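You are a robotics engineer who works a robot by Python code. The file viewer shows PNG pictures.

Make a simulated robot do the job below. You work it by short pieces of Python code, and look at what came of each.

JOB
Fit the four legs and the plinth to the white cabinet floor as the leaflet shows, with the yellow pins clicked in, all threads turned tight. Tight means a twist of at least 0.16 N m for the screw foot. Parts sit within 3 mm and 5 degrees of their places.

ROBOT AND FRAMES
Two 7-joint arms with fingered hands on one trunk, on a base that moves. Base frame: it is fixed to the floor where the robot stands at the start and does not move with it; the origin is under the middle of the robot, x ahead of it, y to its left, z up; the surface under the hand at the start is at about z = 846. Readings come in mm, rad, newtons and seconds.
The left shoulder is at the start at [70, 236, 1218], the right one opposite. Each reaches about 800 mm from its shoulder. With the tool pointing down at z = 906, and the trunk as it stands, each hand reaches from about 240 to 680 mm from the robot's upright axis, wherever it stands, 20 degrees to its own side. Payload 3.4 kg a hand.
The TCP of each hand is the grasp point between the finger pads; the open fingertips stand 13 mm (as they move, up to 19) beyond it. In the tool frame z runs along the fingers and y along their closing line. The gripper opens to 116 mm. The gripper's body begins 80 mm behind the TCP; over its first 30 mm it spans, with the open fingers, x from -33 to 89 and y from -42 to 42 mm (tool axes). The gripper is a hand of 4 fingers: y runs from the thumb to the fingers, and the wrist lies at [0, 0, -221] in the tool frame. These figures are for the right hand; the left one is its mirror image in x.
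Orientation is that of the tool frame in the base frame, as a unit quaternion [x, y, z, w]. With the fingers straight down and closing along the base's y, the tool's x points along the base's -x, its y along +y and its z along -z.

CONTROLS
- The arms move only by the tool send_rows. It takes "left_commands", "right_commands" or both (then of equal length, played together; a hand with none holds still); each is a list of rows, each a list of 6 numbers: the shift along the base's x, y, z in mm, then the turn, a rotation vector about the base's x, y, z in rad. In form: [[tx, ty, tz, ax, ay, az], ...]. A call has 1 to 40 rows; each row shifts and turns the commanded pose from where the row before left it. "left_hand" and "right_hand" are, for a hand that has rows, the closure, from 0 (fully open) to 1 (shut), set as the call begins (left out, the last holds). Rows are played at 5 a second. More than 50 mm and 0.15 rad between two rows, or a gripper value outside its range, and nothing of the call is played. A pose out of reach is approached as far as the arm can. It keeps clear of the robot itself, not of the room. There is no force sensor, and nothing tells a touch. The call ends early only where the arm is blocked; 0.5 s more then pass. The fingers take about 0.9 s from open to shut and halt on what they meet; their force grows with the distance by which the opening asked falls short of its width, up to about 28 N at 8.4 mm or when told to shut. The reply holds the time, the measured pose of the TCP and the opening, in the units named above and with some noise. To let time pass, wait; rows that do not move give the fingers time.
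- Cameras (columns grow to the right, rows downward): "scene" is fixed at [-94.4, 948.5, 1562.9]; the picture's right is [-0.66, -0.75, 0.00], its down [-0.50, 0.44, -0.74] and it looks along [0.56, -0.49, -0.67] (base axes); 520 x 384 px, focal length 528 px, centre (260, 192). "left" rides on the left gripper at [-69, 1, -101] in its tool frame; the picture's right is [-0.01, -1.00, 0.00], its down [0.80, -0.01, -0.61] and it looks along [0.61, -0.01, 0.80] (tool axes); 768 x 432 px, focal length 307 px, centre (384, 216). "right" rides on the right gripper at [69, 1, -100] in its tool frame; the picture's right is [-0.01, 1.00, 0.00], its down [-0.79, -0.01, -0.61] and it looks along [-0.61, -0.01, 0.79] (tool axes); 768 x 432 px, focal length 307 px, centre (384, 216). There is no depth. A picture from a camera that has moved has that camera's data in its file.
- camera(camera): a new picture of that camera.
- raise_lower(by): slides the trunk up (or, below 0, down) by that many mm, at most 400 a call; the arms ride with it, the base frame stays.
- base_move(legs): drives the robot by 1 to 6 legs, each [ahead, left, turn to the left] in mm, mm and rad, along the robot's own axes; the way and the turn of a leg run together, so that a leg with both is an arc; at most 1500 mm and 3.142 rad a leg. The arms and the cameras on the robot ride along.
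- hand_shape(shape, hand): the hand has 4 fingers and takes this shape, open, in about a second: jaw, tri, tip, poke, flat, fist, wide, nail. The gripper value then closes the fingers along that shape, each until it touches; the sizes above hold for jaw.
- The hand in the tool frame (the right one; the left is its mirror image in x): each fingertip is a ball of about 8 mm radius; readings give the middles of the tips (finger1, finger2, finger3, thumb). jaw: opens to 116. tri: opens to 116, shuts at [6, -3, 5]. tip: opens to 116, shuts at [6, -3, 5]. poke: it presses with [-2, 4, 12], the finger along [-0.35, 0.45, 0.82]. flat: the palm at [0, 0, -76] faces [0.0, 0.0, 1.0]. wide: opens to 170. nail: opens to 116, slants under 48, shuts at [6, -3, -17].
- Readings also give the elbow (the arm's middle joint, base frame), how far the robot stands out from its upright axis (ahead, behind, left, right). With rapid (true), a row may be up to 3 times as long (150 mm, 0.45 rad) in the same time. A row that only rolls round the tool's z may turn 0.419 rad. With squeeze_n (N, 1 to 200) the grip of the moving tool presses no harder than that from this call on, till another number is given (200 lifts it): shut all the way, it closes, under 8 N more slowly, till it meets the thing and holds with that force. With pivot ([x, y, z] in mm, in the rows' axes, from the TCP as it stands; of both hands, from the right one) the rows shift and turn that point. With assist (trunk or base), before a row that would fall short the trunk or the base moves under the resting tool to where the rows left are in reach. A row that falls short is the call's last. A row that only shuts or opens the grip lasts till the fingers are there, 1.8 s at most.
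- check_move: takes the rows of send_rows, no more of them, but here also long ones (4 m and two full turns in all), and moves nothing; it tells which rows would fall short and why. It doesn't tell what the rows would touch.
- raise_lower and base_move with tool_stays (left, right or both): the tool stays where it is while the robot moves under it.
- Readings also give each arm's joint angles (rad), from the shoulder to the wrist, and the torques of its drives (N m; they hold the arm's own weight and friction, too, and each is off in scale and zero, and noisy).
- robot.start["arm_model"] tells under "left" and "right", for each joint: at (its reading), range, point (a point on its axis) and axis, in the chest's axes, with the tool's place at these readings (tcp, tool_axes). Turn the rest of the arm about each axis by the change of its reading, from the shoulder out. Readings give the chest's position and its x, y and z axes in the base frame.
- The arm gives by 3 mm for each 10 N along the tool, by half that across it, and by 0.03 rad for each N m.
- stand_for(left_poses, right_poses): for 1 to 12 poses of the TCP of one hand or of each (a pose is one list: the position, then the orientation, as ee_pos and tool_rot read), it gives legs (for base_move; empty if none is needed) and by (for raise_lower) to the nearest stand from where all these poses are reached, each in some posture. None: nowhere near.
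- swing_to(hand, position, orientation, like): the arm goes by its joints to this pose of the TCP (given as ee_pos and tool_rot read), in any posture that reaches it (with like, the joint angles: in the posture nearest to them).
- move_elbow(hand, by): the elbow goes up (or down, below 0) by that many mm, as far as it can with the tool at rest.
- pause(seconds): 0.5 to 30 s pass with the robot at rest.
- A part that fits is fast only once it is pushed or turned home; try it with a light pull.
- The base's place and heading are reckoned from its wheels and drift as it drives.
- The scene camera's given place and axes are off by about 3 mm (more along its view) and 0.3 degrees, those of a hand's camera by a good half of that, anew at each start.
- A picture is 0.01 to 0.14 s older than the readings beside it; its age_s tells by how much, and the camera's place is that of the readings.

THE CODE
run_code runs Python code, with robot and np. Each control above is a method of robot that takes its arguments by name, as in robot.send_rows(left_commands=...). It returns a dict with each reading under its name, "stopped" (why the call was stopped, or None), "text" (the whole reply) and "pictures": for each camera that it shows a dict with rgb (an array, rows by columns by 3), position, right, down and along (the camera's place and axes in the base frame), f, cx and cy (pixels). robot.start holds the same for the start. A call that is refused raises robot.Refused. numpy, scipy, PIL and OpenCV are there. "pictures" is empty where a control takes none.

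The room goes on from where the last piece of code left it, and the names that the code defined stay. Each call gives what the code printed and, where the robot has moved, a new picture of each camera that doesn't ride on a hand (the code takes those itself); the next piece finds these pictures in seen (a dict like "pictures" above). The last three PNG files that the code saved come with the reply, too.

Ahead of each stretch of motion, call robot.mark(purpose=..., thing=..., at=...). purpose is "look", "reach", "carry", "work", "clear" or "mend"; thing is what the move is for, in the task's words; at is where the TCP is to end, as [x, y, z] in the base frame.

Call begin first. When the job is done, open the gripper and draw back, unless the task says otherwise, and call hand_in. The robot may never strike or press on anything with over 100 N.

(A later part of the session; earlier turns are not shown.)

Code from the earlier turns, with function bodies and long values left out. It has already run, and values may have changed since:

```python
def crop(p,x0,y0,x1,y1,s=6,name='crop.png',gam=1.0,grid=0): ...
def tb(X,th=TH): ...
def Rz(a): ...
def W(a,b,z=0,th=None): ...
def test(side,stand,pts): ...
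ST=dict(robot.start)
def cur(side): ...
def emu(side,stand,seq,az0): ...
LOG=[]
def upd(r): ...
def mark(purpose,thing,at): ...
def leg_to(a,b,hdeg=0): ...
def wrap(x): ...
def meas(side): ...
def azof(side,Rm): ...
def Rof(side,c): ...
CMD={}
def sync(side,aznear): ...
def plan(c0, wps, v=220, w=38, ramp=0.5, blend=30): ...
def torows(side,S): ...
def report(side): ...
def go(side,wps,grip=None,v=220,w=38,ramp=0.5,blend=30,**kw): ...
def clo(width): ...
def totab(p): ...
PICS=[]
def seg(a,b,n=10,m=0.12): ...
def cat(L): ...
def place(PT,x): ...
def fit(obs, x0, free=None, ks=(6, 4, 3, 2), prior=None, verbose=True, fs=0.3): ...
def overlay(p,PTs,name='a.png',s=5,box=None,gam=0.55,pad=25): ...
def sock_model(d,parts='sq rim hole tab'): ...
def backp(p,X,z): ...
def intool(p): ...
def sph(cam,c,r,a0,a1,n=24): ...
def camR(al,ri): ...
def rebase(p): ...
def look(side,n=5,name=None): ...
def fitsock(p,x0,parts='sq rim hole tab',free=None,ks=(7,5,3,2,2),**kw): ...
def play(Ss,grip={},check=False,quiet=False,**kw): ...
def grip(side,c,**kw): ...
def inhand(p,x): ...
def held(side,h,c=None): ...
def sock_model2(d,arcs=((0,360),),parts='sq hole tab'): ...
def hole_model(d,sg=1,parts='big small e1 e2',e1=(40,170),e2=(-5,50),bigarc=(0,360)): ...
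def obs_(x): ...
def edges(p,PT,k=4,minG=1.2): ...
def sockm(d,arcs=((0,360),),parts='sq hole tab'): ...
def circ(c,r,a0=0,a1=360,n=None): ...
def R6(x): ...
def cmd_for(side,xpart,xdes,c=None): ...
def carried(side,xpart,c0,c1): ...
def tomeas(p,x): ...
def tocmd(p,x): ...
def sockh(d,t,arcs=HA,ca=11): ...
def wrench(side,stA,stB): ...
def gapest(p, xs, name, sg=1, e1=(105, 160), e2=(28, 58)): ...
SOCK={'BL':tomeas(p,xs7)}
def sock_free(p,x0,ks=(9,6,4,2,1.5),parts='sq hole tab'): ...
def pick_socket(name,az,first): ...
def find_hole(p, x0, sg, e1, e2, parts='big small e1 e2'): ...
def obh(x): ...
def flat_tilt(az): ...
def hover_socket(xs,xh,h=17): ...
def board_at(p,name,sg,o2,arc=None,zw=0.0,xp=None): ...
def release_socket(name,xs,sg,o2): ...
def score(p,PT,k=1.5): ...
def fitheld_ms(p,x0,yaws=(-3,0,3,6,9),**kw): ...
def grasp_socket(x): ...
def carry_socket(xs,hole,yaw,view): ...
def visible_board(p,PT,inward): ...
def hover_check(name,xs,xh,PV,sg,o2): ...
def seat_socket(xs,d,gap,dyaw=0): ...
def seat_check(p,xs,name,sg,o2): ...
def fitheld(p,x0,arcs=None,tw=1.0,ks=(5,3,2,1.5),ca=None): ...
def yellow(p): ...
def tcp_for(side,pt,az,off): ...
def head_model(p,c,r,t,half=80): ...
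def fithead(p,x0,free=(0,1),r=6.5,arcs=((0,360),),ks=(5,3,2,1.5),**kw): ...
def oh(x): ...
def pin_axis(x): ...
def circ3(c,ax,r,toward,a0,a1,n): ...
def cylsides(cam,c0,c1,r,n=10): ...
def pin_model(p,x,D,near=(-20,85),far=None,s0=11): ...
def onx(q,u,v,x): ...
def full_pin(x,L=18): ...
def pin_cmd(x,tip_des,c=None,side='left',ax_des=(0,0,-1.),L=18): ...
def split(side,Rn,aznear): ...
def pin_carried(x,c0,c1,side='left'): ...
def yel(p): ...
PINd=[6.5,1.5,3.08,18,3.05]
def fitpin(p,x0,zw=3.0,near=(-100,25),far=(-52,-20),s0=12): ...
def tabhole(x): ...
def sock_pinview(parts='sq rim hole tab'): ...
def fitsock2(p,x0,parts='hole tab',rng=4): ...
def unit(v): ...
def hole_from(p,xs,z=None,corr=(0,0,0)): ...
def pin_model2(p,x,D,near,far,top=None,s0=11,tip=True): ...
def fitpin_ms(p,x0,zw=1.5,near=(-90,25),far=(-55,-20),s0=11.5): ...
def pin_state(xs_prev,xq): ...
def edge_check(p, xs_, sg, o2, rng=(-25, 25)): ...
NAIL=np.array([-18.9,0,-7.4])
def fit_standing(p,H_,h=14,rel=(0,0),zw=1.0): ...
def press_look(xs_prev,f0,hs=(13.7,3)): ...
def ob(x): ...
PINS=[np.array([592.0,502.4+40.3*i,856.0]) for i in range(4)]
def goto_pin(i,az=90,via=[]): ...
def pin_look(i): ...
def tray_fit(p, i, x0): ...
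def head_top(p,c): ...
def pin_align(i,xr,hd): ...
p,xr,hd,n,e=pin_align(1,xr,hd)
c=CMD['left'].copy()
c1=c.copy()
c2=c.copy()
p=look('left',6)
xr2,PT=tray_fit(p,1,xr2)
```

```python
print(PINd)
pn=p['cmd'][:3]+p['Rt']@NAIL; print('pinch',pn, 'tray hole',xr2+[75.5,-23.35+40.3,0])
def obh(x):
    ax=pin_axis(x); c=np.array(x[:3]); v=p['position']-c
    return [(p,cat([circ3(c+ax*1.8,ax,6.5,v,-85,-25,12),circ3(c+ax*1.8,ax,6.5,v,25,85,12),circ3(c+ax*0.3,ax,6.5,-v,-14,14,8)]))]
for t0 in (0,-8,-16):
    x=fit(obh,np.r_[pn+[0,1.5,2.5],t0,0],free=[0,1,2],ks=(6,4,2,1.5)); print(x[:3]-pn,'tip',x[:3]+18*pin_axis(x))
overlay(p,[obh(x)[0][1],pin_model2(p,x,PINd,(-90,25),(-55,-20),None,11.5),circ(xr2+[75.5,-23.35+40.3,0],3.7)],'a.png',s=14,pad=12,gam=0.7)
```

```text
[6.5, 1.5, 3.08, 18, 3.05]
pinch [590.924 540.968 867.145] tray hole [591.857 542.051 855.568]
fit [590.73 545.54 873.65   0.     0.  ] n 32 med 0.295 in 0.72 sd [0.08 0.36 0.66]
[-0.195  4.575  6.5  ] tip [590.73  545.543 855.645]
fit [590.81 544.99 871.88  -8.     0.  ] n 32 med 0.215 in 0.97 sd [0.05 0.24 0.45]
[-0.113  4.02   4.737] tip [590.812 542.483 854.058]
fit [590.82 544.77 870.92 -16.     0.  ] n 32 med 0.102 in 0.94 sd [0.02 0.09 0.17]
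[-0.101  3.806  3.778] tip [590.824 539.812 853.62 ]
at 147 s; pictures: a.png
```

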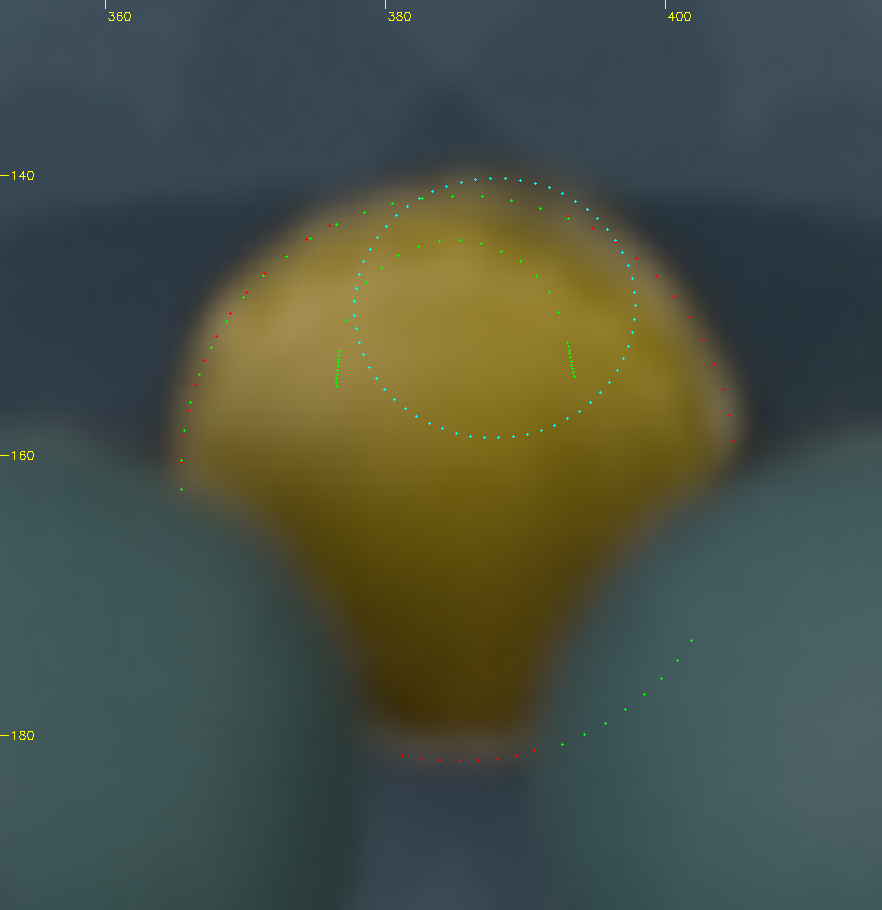

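```python
c=CMD['left'].copy(); c1=c.copy(); c1[1]-=3.0; c2=c1.copy(); c2[2]+=13
go('left',[dict(c=c1,v=8,r=0.3),dict(c=c2,v=25)],ramp=0.15,squeeze_n=2)
print(ST['left_fingertips'])
p=look('left',6); crop(p,340,105,430,235,s=10,name='a.png',gam=0.5); xr2,PT=tray_fit(p,1,xr2); print(xr2,p['cmd'][2]+7.4-xr2[2])
```

```text
left cmd [591.01 519.07 872.75  90.     0.     0.  ] meas-cmd [ 0.1 -1.2 -1.4] rot [-0.07  0.09  0.38] grip 1.8 t 148.0
   q [1.042, 1.258, -1.311, 1.599, -1.74, 1.332, 0.347] tau [10.09, 4.42, 5.7, 0.55, 0.06, 0.06, 0.01]
[[-19.1, 10.0, -17.9], [19.2, 6.7, -18.2], [19.4, -7.6, -18.3], [-18.8, -8.5, -18.3]]
pic 74 left off [ 0.6 -2.5 -1.5] rot [0.   0.17 0.31]
fit [516.21 525.58 856.21] n 150 med 0.142 in 1.0 sd [0.05 0.03 0.04]
[516.214 525.579 856.206] 23.943781219213406
at 148 s; pictures: scene, a.png
```

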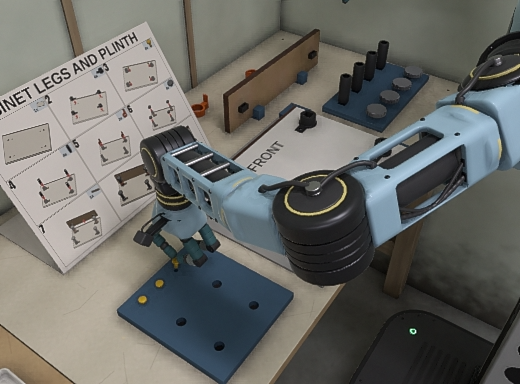

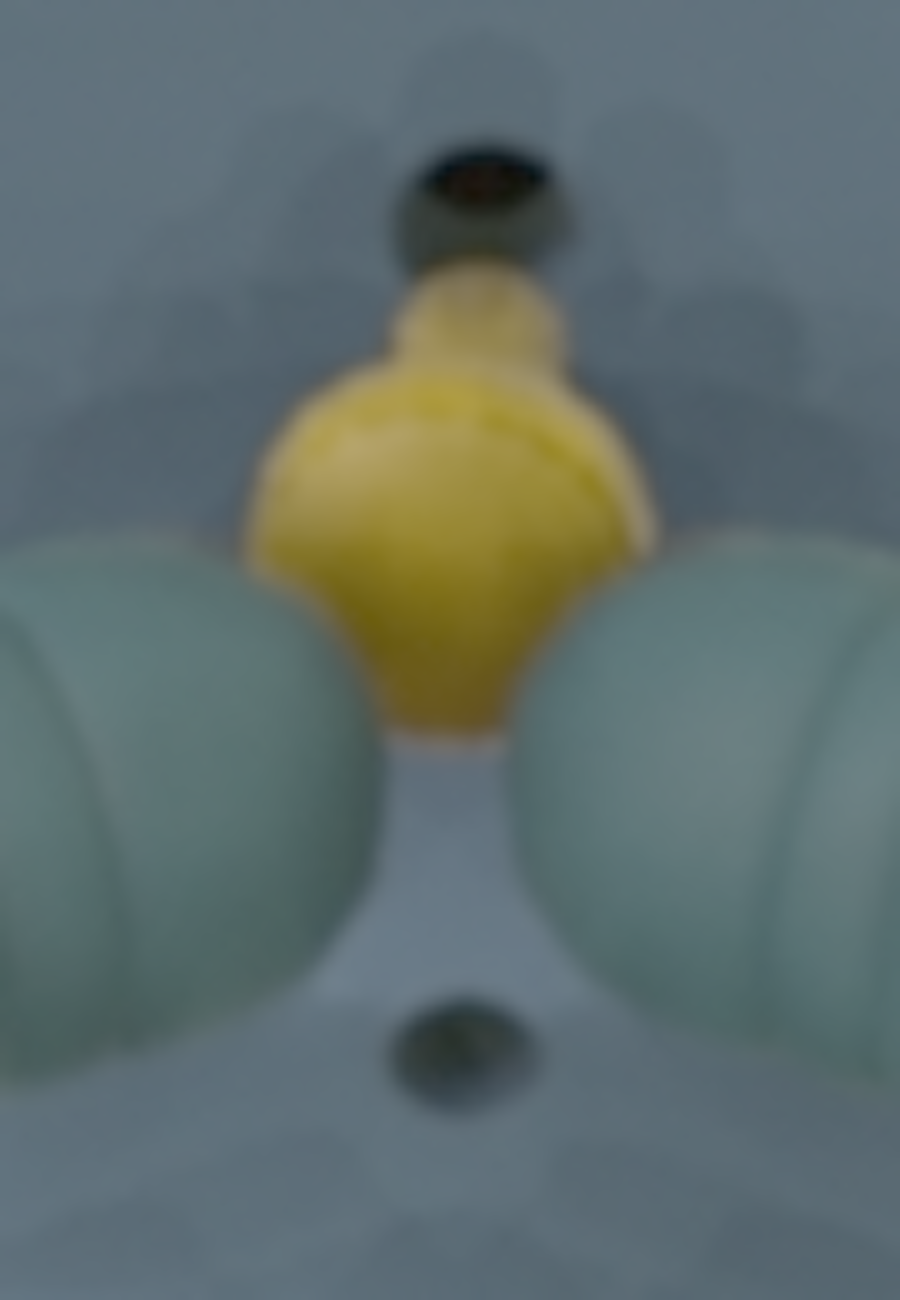

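```python
def pinM(p,x,D=(6.5,1.7,3.08,18,3.0)):
    rh,th,rs,L,re=D; ax=pin_axis(x); c=np.array(x[:3]); v=p['position']-c
    M=[circ3(c+ax*th,ax,rh,v,-85,-32,12),circ3(c+ax*th,ax,rh,v,32,85,12),circ3(c+ax*0.3,ax,rh,-v,-14,14,8),circ3(c+ax*L,ax,re,v,-85,85,22)]
    return cat(M)
def pinfit(p,x0,zrel=3.0,zw=2.0):
    pn=p['cmd'][:3]+p['Rt']@NAIL; up=-p['Rt'][:,2]
    pr=lambda x:np.array([zw*((x[:3]-pn)@up-zrel)]); best=None
    for d in ([0,0,0,0,0],[0,0,0,5,0],[0,0,0,-5,0],[0,0,0,0,5],[0,0,0,0,-5]):
        x=fit(lambda x:[(yel(p),pinM(p,x,(6.25,1.7,2.8,18,2.75)))],np.array(x0)+d,ks=(6,4,3),prior=pr,verbose=False)
        x=fit(lambda x:[(p,pinM(p,x))],x,ks=(2,1.5),prior=pr,verbose=False); s=score(p,pinM(p,x))
        if best is None or s>best[0]: best=(s,x)
    x=best[1]; print('pin',np.round(x,2),'score',round(best[0],2),'head rel pinch',np.round(x[:3]-pn,2),'tip',np.round(x[:3]+18*pin_axis(x),2)); return x
pn=p['cmd'][:3]+p['Rt']@NAIL
xq=pinfit(p,np.r_[pn+[0,3.3,3],0,0]); xq0=pinfit(p,xq,zw=0.01)
overlay(p,[pinM(p,xq)],'a.png',s=14,pad=12,gam=0.7)
HFL=np.array([627.2,323.9,868.5])
cT=pin_cmd(xq,HFL+[0,0,12]); print(cT)
```

```text
pin [590.54 541.68 883.22  -0.37  -3.68] score 1.0 head rel pinch [-0.39  3.71  3.07] tip [591.7  541.56 865.26]
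pin [590.54 541.81 883.52  -0.4   -3.66] score 1.0 head rel pinch [-0.39  3.84  3.37] tip [591.69 541.68 865.55]
[626.989 301.358 887.879  90.      0.368   3.68 ]
at 148 s; pictures: a.png
```

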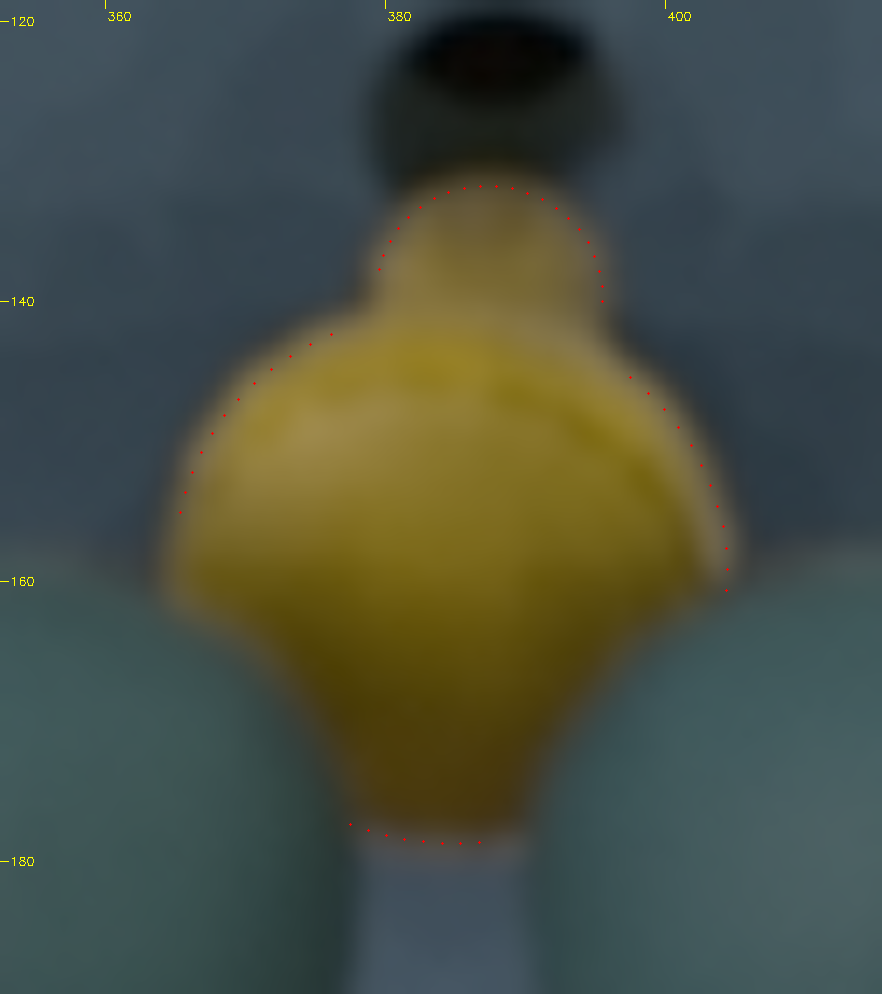

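```python
c0=CMD['left'].copy()
mark('carry','yellow pin',W(*(cT[:3]-[0,0,17])))
go('left',[dict(c=[c0[0],c0[1]-15,912,90,0,0],v=120,r=25),dict(c=[cT[0],cT[1]+6,912,*cT[3:]],r=18),dict(c=cT,v=70)],v=200)
xq=pin_carried(xq,c0,CMD['left'])
def pin_over(name,xq,xs0=None,parts='hole tab',rng=4):
    p=look('left',6)
    xs=fitsock2(p,SOCK[name][:4]-np.r_[p['off'],0] if xs0 is None else xs0,parts=parts,rng=rng)
    H_=hole_from(p,xs,xs[2]-20.6,(0,0,0) if 'hole' in parts else hcorr_)
    x=pinfit(p,xq); tip=x[:3]+18*pin_axis(x)
    print('hole',H_,'tip-hole',tip-H_,'along ray',backp(p,tip,H_[2])-H_,ST['left_fingertips'])
    overlay(p,[pinM(p,x),circ(H_,3.55),place(sock_pinview(parts),xs)],'a.png',s=8,pad=12,gam=0.6)
    return p,xs,H_,x,tip
p,xs,H_,xq,tip=pin_over('FL',xq)
```

```text
left cmd [626.99 301.36 887.88  90.     0.37   3.68] meas-cmd [-1.8 -1.2 -1.2] rot [-0.23  0.06  0.23] grip 1.7 t 151.2
   q [1.19, 0.742, -1.382, 1.573, -1.808, 1.543, 0.82] tau [12.55, 1.59, 5.34, 1.31, -0.02, -0.04, 0.0]
pic 75 left off [-0.8 -1.8 -1.3] rot [-0.14  0.07  0.24]
socket [627.61 358.02 890.91 -90.53] score 0.75 hole [627.315 326.017 870.912]
pin [627.23 325.02 900.3   -0.84  -1.06] score 0.93 head rel pinch [-0.17  4.79  4.96] tip [627.56 324.76 882.3 ]
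hole [627.291 325.79  870.312] tip-hole [ 0.27  -1.033 11.991] along ray [-0.242 -6.189  0.   ] [[-18.9, 9.5, -17.3], [18.9, 6.2, -16.8], [19.4, -7.6, -18.3], [-18.8, -8.5, -18.3]]
at 151 s; pictures: scene, a.png
```

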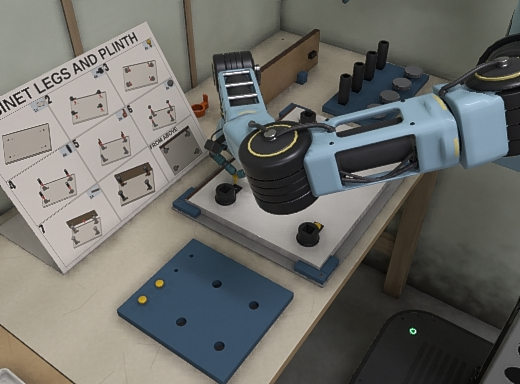

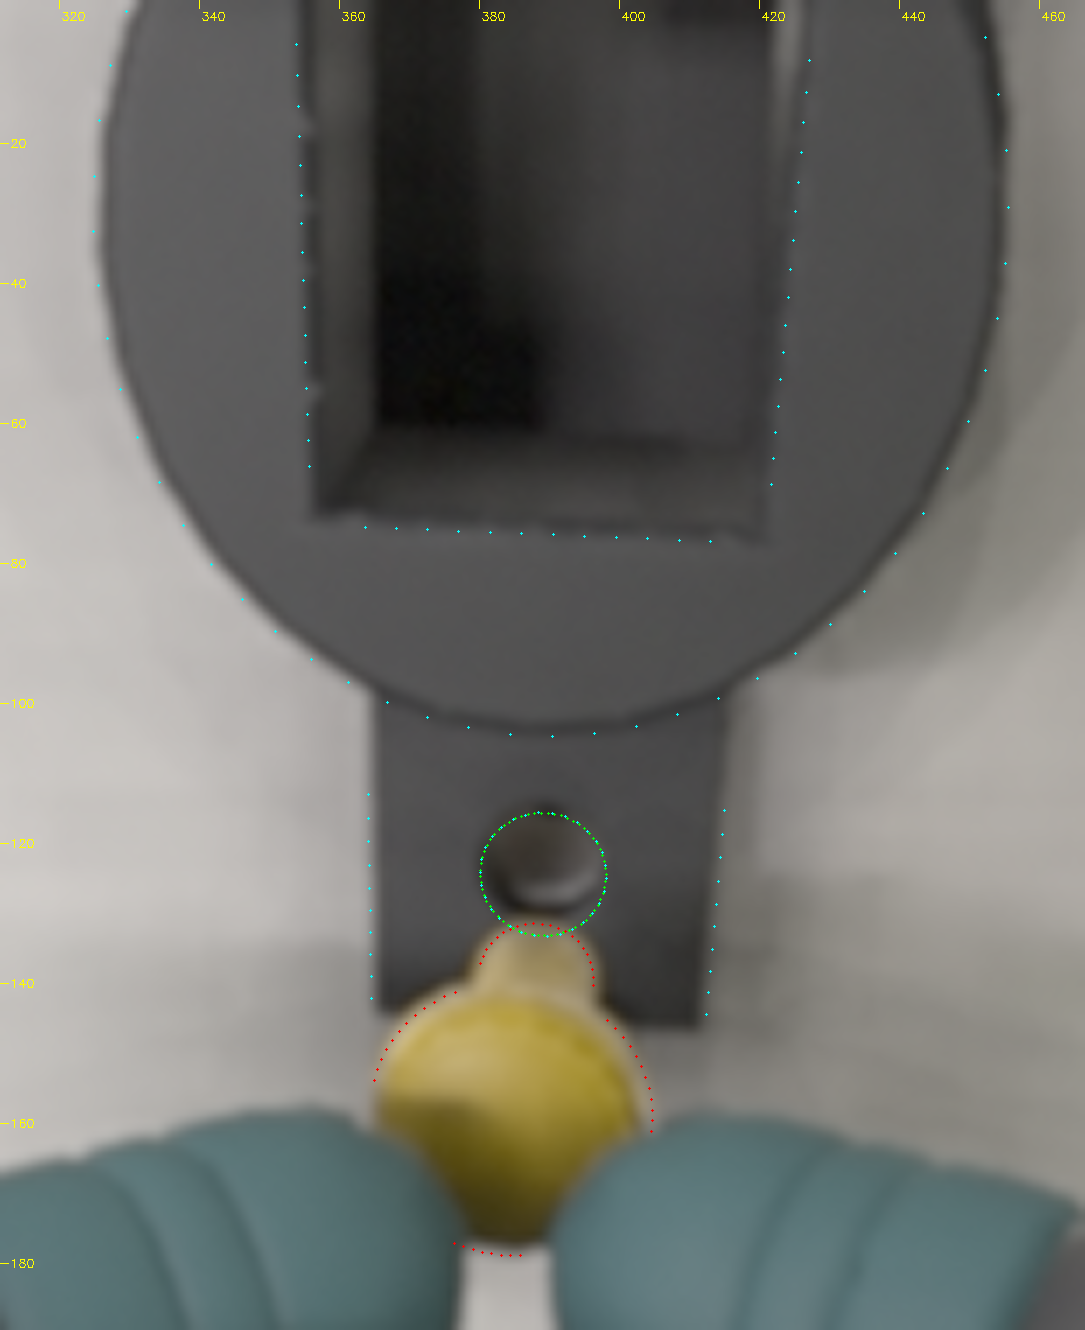

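```python
xq_in=pin_carried(pinfit(PICS[74],np.r_[590.54,541.7,883.3,-0.4,-3.7],zrel=3.2),c0,CMD['left'])
def pin_rel(p,x):   # pin pose in the tool frame of that picture
    return p['Rt'].T@(np.array(x[:3])-p['cmd'][:3]),p['Rt'].T@pin_axis(x)
def pin_abs(p,rel):
    ax=p['Rt']@rel[1]; v=np.cross([0,0,-1.],ax); t=v/max(np.linalg.norm(v),1e-9)*np.arctan2(np.linalg.norm(v),-ax[2])
    return np.r_[p['cmd'][:3]+p['Rt']@rel[0],np.degrees(t[:2])]
REL=pin_rel(PICS[74],pinfit(PICS[74],np.r_[590.54,541.7,883.3,-0.4,-3.7],zrel=3.2))
def tip_fit(p,x):
    # only the tip's outline, at the known depth
    ax=pin_axis(x); t0=np.array(x[:3])+18*ax; v=p['position']-t0
    f=lambda t:[(p,circ3(np.array(t),ax,3.0,v,-85,85,22))]
    t=fit(f,t0,free=[0,1],ks=(3,2,1.5),verbose=False); return t,f(t)[0][1]
xq=pin_abs(p,REL); tip,PTt=tip_fit(p,xq); print('tip',tip,'vs model',tip-(xq[:3]+18*pin_axis(xq)),'tip-hole',tip-H_)
xs_np=fitsock2(p,xs,parts='',rng=1); hcorr_=H_-hole_from(p,xs_np,xs_np[2]-20.6); print(hcorr_)
sl=(p['position']-tip)/(p['position']-tip)[2]; print(sl)
c=CMD['left'].copy(); c[:3]+=H_+sl*2.5-tip
go('left',[c],v=25,ramp=0.25)
def pin_near(xs):
    p=look('left',6); xs=fitsock2(p,xs,parts='',rng=1); H_=hole_from(p,xs,xs[2]-20.6,hcorr_)
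    xq=pin_abs(p,REL); tip,PTt=tip_fit(p,xq)
    print('tip vs model',tip-(xq[:3]+18*pin_axis(xq)),'tip-hole',tip-H_,'along ray',backp(p,tip,H_[2])-H_,ST['left_fingertips'])
    overlay(p,[PTt,circ(H_,3.55),pinM(p,xq)],'a.png',s=14,pad=14,gam=0.6); return p,xs,H_,xq,tip
p,xs,H_,xq,tip=pin_near(xs)
```

```text
pin [590.54 541.75 883.38  -0.39  -3.67] score 1.0 head rel pinch [-0.39  3.78  3.23] tip [591.69 541.63 865.42]
pin [590.54 541.75 883.38  -0.39  -3.67] score 1.0 head rel pinch [-0.39  3.78  3.23] tip [591.69 541.63 865.42]
tip [627.485 324.1   880.601] vs model [0.239 0.154 0.   ] tip-hole [ 0.194 -1.691 10.288]
socket [627.62 358.05 890.93 -90.94] score 0.88 hole [627.095 326.052 870.926]
[ 0.221 -0.035 -0.014]
[0.043 0.429 1.   ]
left cmd [626.9  304.12 880.09  90.     0.37   3.68] meas-cmd [-0.7  0.2 -0.9] rot [-0.07  0.04  0.22] grip 1.7 t 152.2
   q [1.176, 0.745, -1.388, 1.564, -1.817, 1.525, 0.81] tau [12.52, 1.7, 5.44, 1.04, 0.0, -0.03, 0.0]
pic 76 left off [ 0.2 -0.2 -1.1] rot [-0.07  0.05  0.23]
socket [627.78 357.1  891.31 -90.82] score 0.89 hole [627.322 325.105 871.305]
tip vs model [0.251 0.222 0.   ] tip-hole [-0.103  2.127  2.135] along ray [-0.194  1.215  0.   ] [[-18.8, 9.9, -18.2], [18.9, 6.2, -16.8], [19.4, -7.6, -18.3], [-18.8, -8.5, -18.3]]
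at 152 s; pictures: scene, a.png
```

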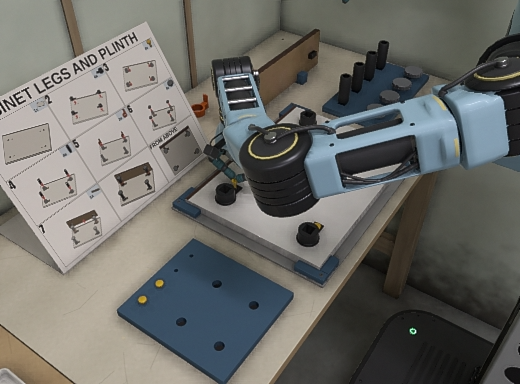

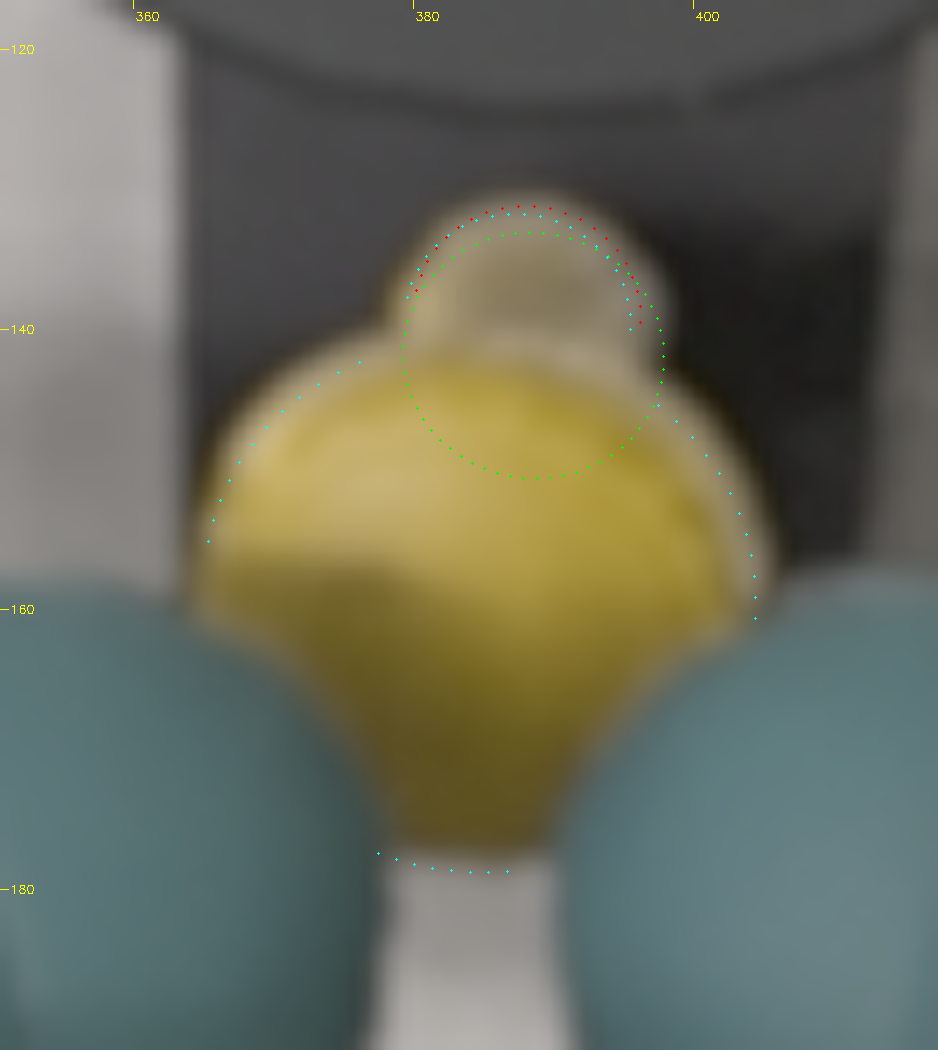

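```python
c=CMD['left'].copy(); c[:3]+=[0.15,-1.7,-1.2]
go('left',[c],v=12,ramp=0.2)
p,xs,H_,xq,tip=pin_near(xs)
```

```text
left cmd [627.05 302.42 878.89  90.     0.37   3.68] meas-cmd [-0.8 -1.2 -0.5] rot [-0.07  0.04  0.22] grip 1.7 t 153.0
   q [1.176, 0.738, -1.389, 1.56, -1.819, 1.524, 0.813] tau [12.6, 0.69, 5.29, 1.39, -0.02, 0.02, 0.06]
pic 77 left off [-0.3 -1.6 -1.1] rot [-0.08  0.08  0.31]
socket [627.43 357.33 891.12 -90.79] score 0.85 hole [626.987 325.33  871.117]
tip vs model [ 0.092 -0.024  0.   ] tip-hole [ 0.189 -0.054  1.117] along ray [ 0.14  -0.534  0.   ] [[-18.8, 9.9, -18.2], [18.9, 6.2, -16.8], [19.4, -7.6, -18.3], [-19.4, -9.4, -17.3]]
at 153 s; pictures: scene, a.png
```

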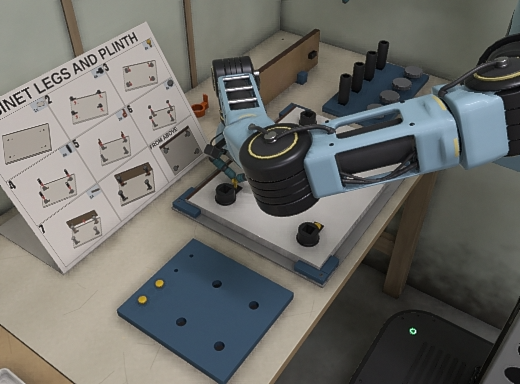

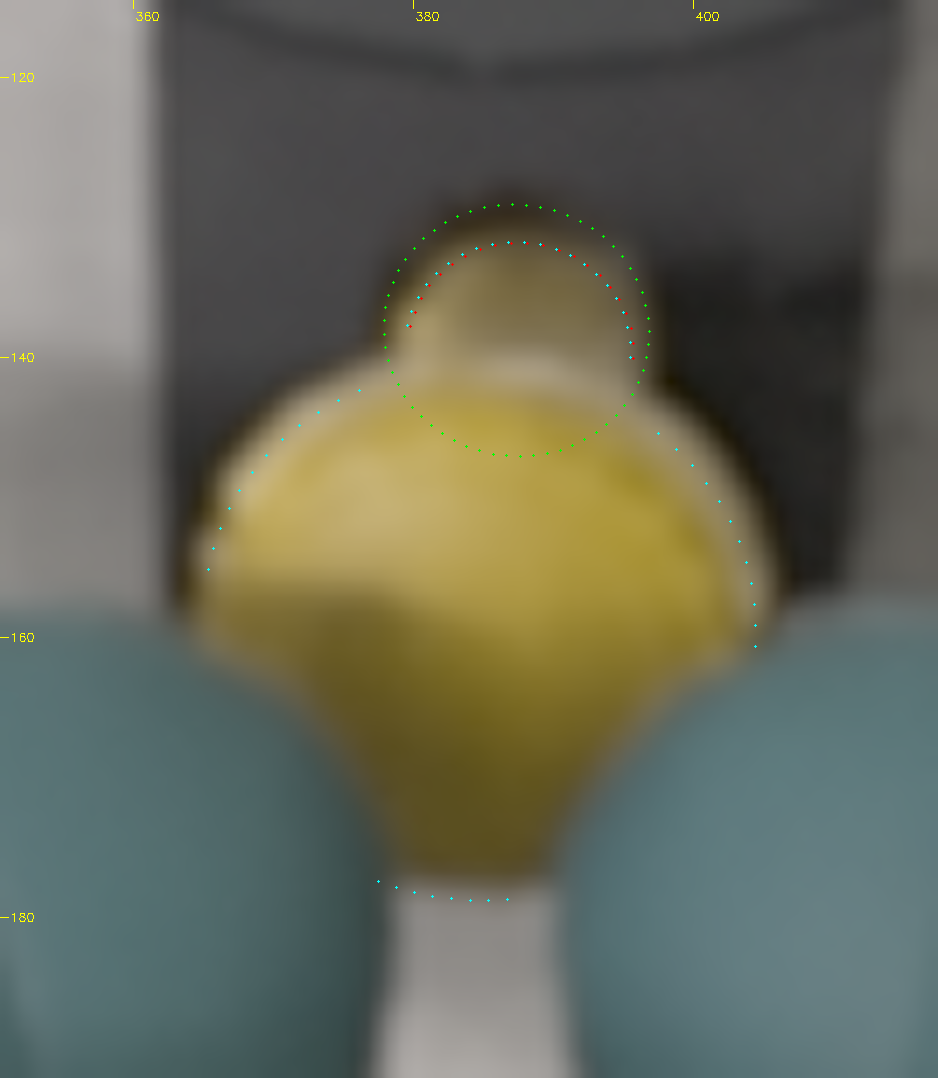

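```python
c=CMD['left'].copy(); c[:3]+=[-0.1,0.0,-5.4]
go('left',[c],v=10,ramp=0.2)
def pin_in(xs):
    p=look('left',6); xs=fitsock2(p,xs,parts='',rng=1); H_=hole_from(p,xs,xs[2]-20.6,hcorr_)
    xq=pin_abs(p,REL); print('model head - hole',xq[:3]-H_,ST['left_fingertips'])
    overlay(p,[circ(H_,3.55),pinM(p,xq)],'a.png',s=14,pad=14,gam=0.6); return p,xs,H_,xq
p,xs,H_,xq=pin_in(xs)
```

```text
left cmd [626.95 302.42 873.49  90.     0.37   3.68] meas-cmd [-0.9 -1.2 -1.3] rot [-0.07  0.04  0.22] grip 1.7 t 154.0
   q [1.169, 0.731, -1.393, 1.546, -1.824, 1.515, 0.808] tau [12.42, 1.69, 5.13, 1.3, -0.04, -0.05, 0.04]
pic 78 left off [ 0.4 -1.7 -0.8] rot [-0.09  0.    0.19]
socket [626.43 358.02 890.42 -89.61] score 0.83 hole [626.647 326.018 870.423]
model head - hole [ 0.348 -0.671 14.409] [[-18.8, 9.9, -18.2], [18.9, 6.2, -16.8], [19.4, -7.6, -18.3], [-19.4, -9.4, -17.3]]
at 154 s; pictures: scene, a.png
```

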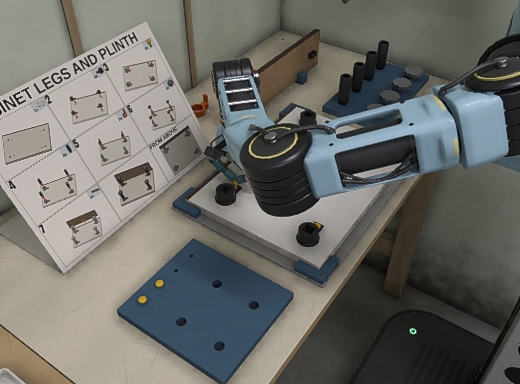

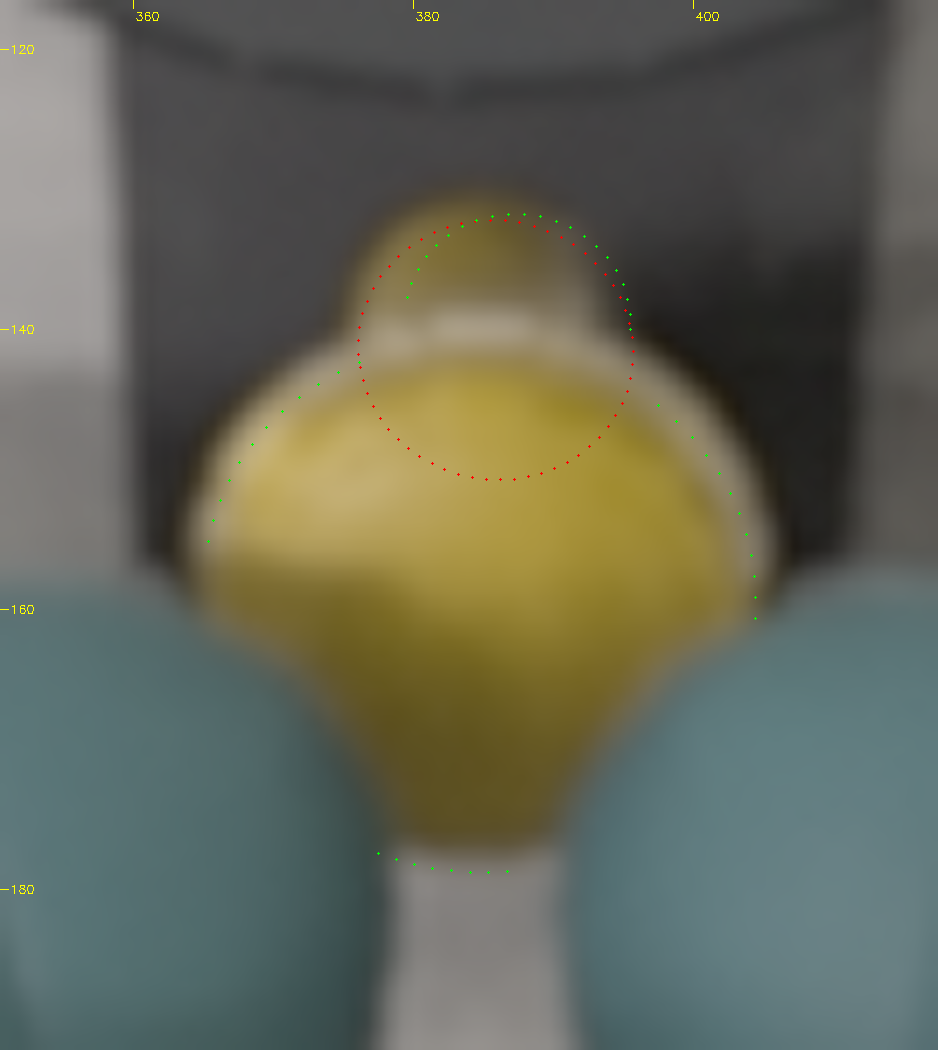

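```python
f0=LOG[-1]
c=CMD['left'].copy(); c1=c.copy(); c1[:3]+=[-0.5,0.6,-1.0]; c2=c1.copy(); c2[2]-=4
mark('work','yellow pin',W(*(c2[:3]-[0,0,9])))
go('left',[dict(c=c1,v=6,r=0.3),dict(c=c2,v=8)],ramp=0.2,squeeze_n=4)
print('F',wrench('left',f0,LOG[-1]))
p,xs,H_,xq=pin_in(xs)
```

```text
left cmd [626.45 303.02 868.49  90.     0.37   3.68] meas-cmd [-0.7 -0.9  1. ] rot [ 0.   -0.05  0.22] grip 2.6 t 155.5
   q [1.164, 0.731, -1.396, 1.548, -1.829, 1.51, 0.81] tau [10.9, 1.16, 3.82, 0.82, 0.07, 0.13, 0.05]
F [-0.904 -0.01  -3.222]
pic 79 left off [ 0.6 -2.4  0.7] rot [ 0.07 -0.01  0.24]
socket [627.15 358.62 888.61 -89.58] score 0.85 hole [627.382 326.618 868.613]
model head - hole [-0.917 -0.696 11.282] [[-18.8, 9.9, -18.2], [18.9, 6.2, -16.8], [19.4, -7.6, -18.3], [-18.7, -8.8, -18.2]]
at 155 s; pictures: scene, a.png
```

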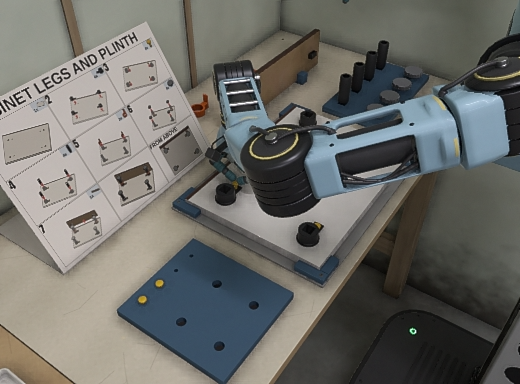

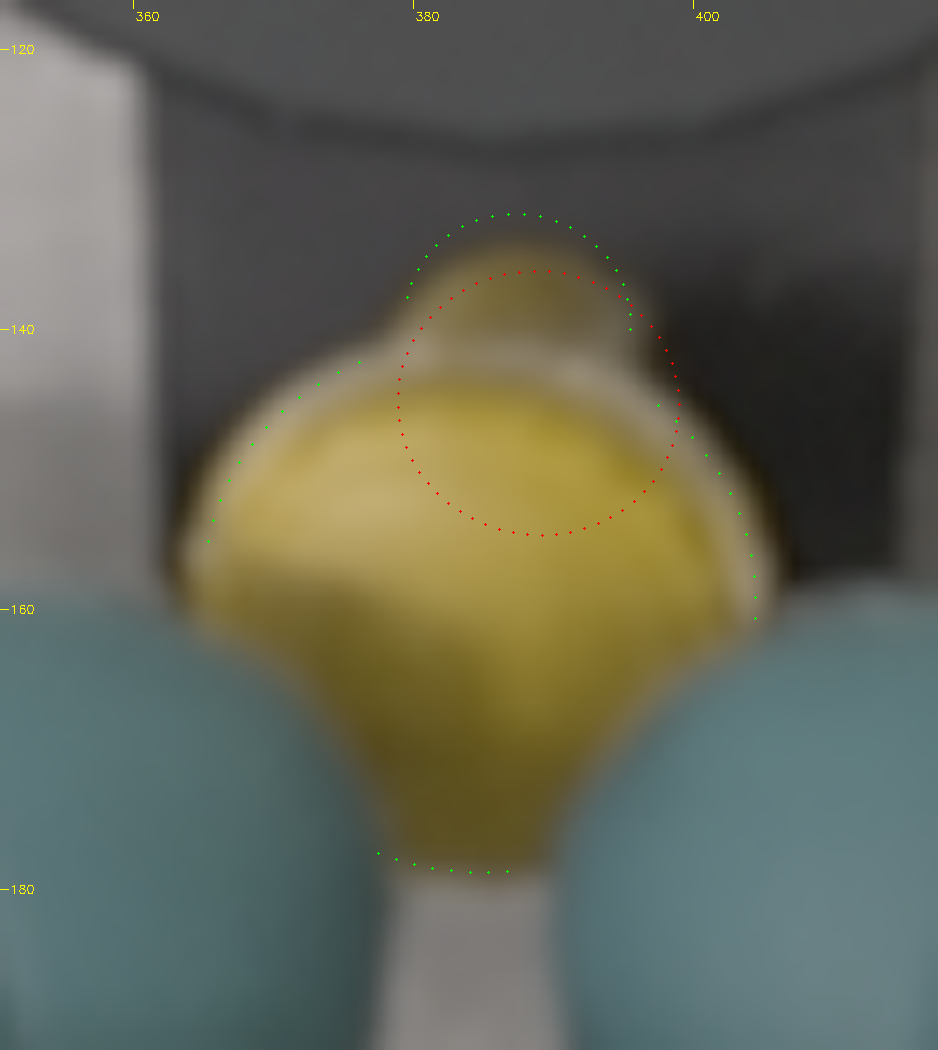

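```python
Hc=np.array([627.0,325.7,870.6])   # hole in the unloaded command frame
def to_press(Hc,az,head_h):
    c=CMD['left'].copy()
    grip('left',clo(12),squeeze_n=8,quiet=True)
    t=np.r_[tcp_for('left',Hc+[0,0,head_h+2.0],az,NAIL+[-0.3,0,0]),az,0,0]
    go('left',[dict(c=[c[0],c[1],t[2]-1.5,*c[3:]],r=2),dict(c=t)],v=30,ramp=0.2,quiet=True)
    grip('left',1.0,squeeze_n=12)
    return t
t=to_press(Hc,90,12)
f0=LOG[-1]
p,xs,H_=press_look(xs,f0,hs=(11.5,))
```

```text
left cmd [627.  306.5 877.2  90.    0.    0. ] meas-cmd [-1.2 -0.6 -0.6] rot [0.   0.   0.22] grip 0.0 t 158.9
   q [1.162, 0.787, -1.389, 1.632, -1.864, 1.477, 0.84] tau [12.68, 1.18, 5.46, 1.19, 0.01, 0.01, 0.02]
F [0. 0. 0.] [[-18.4, 5.4, -18.7], [18.6, 4.9, -18.7], [18.8, -6.9, -18.2], [-18.8, -4.6, -17.8]]
pic 80 left off [-0.  -1.2 -1.1] rot [0.03 0.05 0.17]
socket [627.2  357.49 890.21 -89.83] score 0.86 hole [627.291 325.491 870.205]
nail height over tab [16.709 15.8  ] centre [-0.548 -0.346]
at 159 s; pictures: scene, a.png
```

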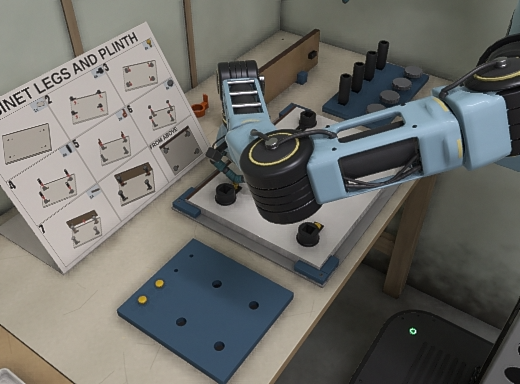

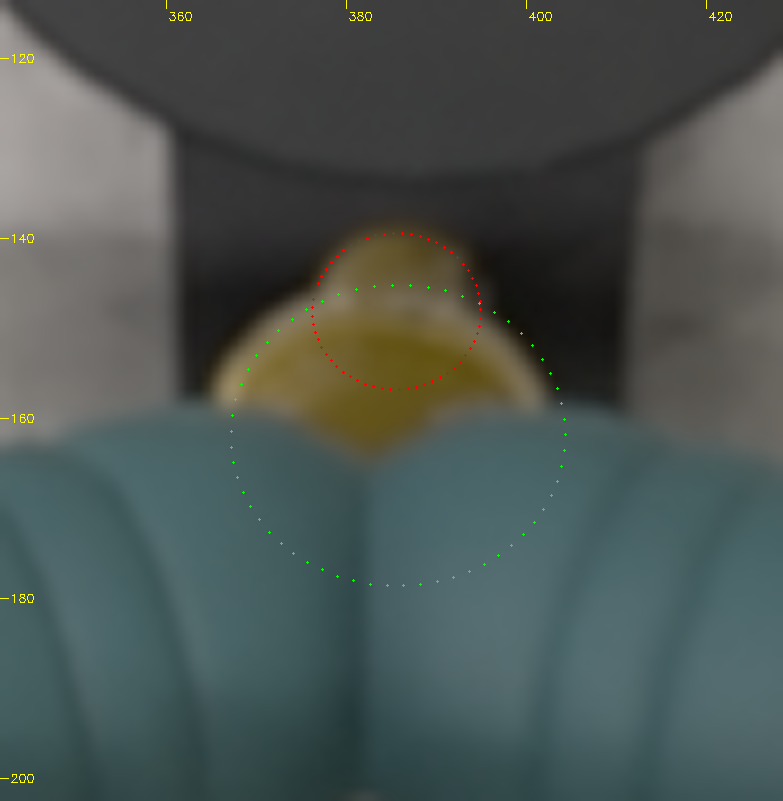

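```python
c=CMD['left'].copy(); c[:3]=[c[0]+0.1,c[1]+0.4,853.5]
go('left',[c],v=16,ramp=0.25)
p,xs,H_=press_look(xs-[0,0,5,0],f0,hs=(2.3,))
```

```text
left cmd [627.1 306.9 853.5  90.    0.    0. ] meas-cmd [ 0.8 -0.2  7.2] rot [ 0.46 -0.22  0.38] grip 0.0 t 161.1
   q [1.138, 0.764, -1.405, 1.59, -1.892, 1.443, 0.831] tau [4.91, -0.73, 1.01, 0.55, 0.55, -0.94, -0.03]
F [  1.274  -4.451 -18.509] [[-18.6, 6.4, -20.1], [18.6, 4.9, -18.7], [18.8, -6.9, -18.2], [-19.2, -3.8, -20.3]]
pic 81 left off [ 1.6 -1.   6. ] rot [ 0.56 -0.18  0.37]
socket [626.15 357.19 883.17 -89.92] score 0.88 hole [626.193 325.191 863.169]
nail height over tab [1.593 1.831] centre [-0.391  0.504]
at 161 s; pictures: scene, a.png
```

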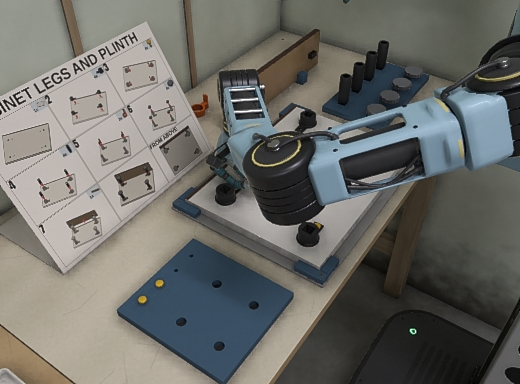

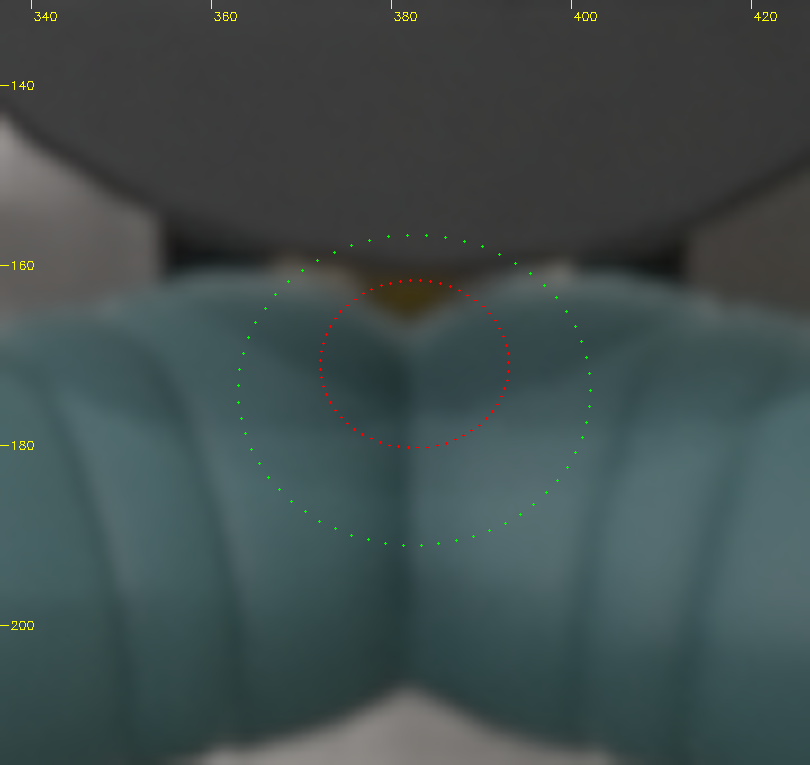

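```python
c=CMD['left'].copy(); c[2]-=2.5
go('left',[c],v=10,ramp=0.2)
p,xs,H_=press_look(xs-[0,0,2,0],f0,hs=(2.3,))
```

```text
left cmd [627.1 306.9 851.   90.    0.    0. ] meas-cmd [ 0.9 -0.1  9.2] rot [ 0.62 -0.24  0.38] grip 0.0 t 161.7
   q [1.138, 0.764, -1.405, 1.59, -1.894, 1.442, 0.831] tau [3.2, 0.38, 0.03, 0.76, 0.56, -0.9, 0.03]
F [  0.823  -3.916 -21.538] [[-18.6, 6.4, -20.1], [18.6, 4.9, -18.7], [18.8, -6.9, -18.2], [-19.2, -3.8, -20.3]]
pic 82 left off [ 1.7 -0.9  8. ] rot [ 0.68 -0.22  0.37]
socket [626.03 357.17 881.24 -89.85] score 0.89 hole [626.113 325.166 861.237]
nail height over tab [1.056 1.302] centre [-0.324  0.489]
at 162 s; pictures: scene, a.png
```

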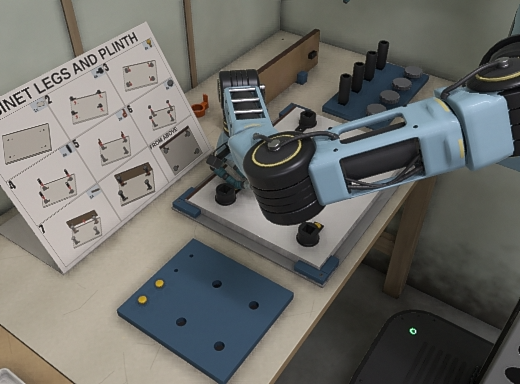

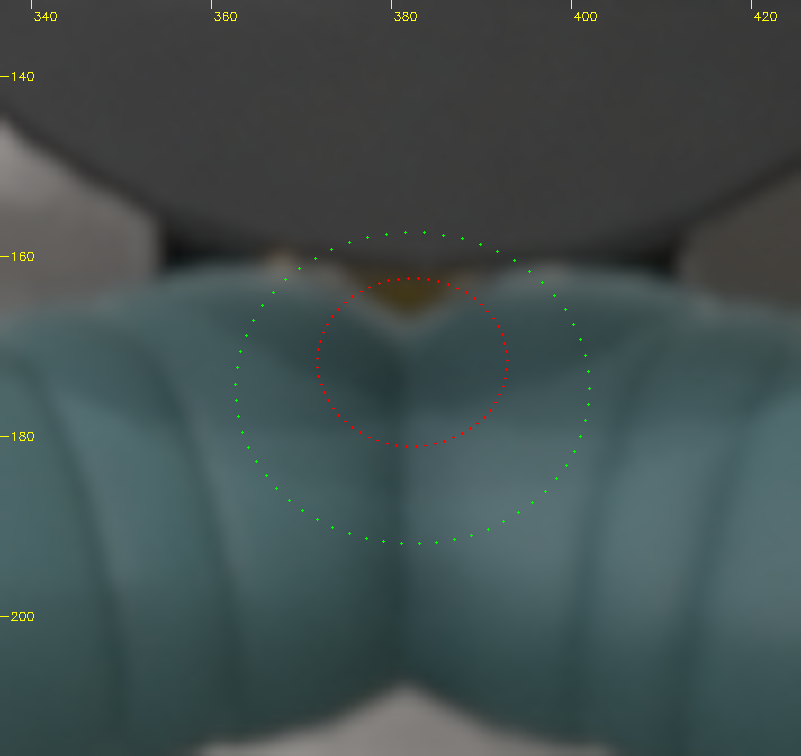

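```python
def reach_pin(i,az=90,via=[],z0=897):
    c=CMD['left']; t=tcp_for('left',PINS[i]+[0,0,10.5],az,NAIL)
    mark('reach','yellow pin',W(*(t-[0,0,7])))
    go('left',[dict(c=[c[0],c[1],z0,*c[3:]],v=110,r=16)]+via+[dict(c=[t[0],t[1],z0,az,0,0],r=22),dict(c=t,v=90)],grip=clo(20),w=41,squeeze_n=8)
reach_pin(2)
xr=np.array([516.3,525.3,856.0]); hd=np.r_[PINS[2][:2],862.5]
p,xr,hd,n,e=pin_align(2,xr,hd)
```

```text
left cmd [592.  564.1 859.1  90.    0.    0. ] meas-cmd [ 0.3 -2.2 -2.6] rot [-0.07  0.09  0.38] grip 19.6 t 165.2
   q [1.042, 1.272, -1.342, 1.468, -1.696, 1.278, 0.202] tau [9.31, 4.06, 5.37, 0.44, -0.02, 0.03, 0.05]
pic 83 left off [ 0.6 -2.2 -2.4] rot [0.   0.16 0.26]
fit [516.81 525.52 856.19] n 204 med 0.206 in 0.97 sd [0.04 0.03 0.04]
head [592.738 581.608 862.787] [592.76  581.603 862.787]
nails 10.31274527587243 head - pinch [ 0.824 -1.396]
at 165 s; pictures: scene, a.png
```

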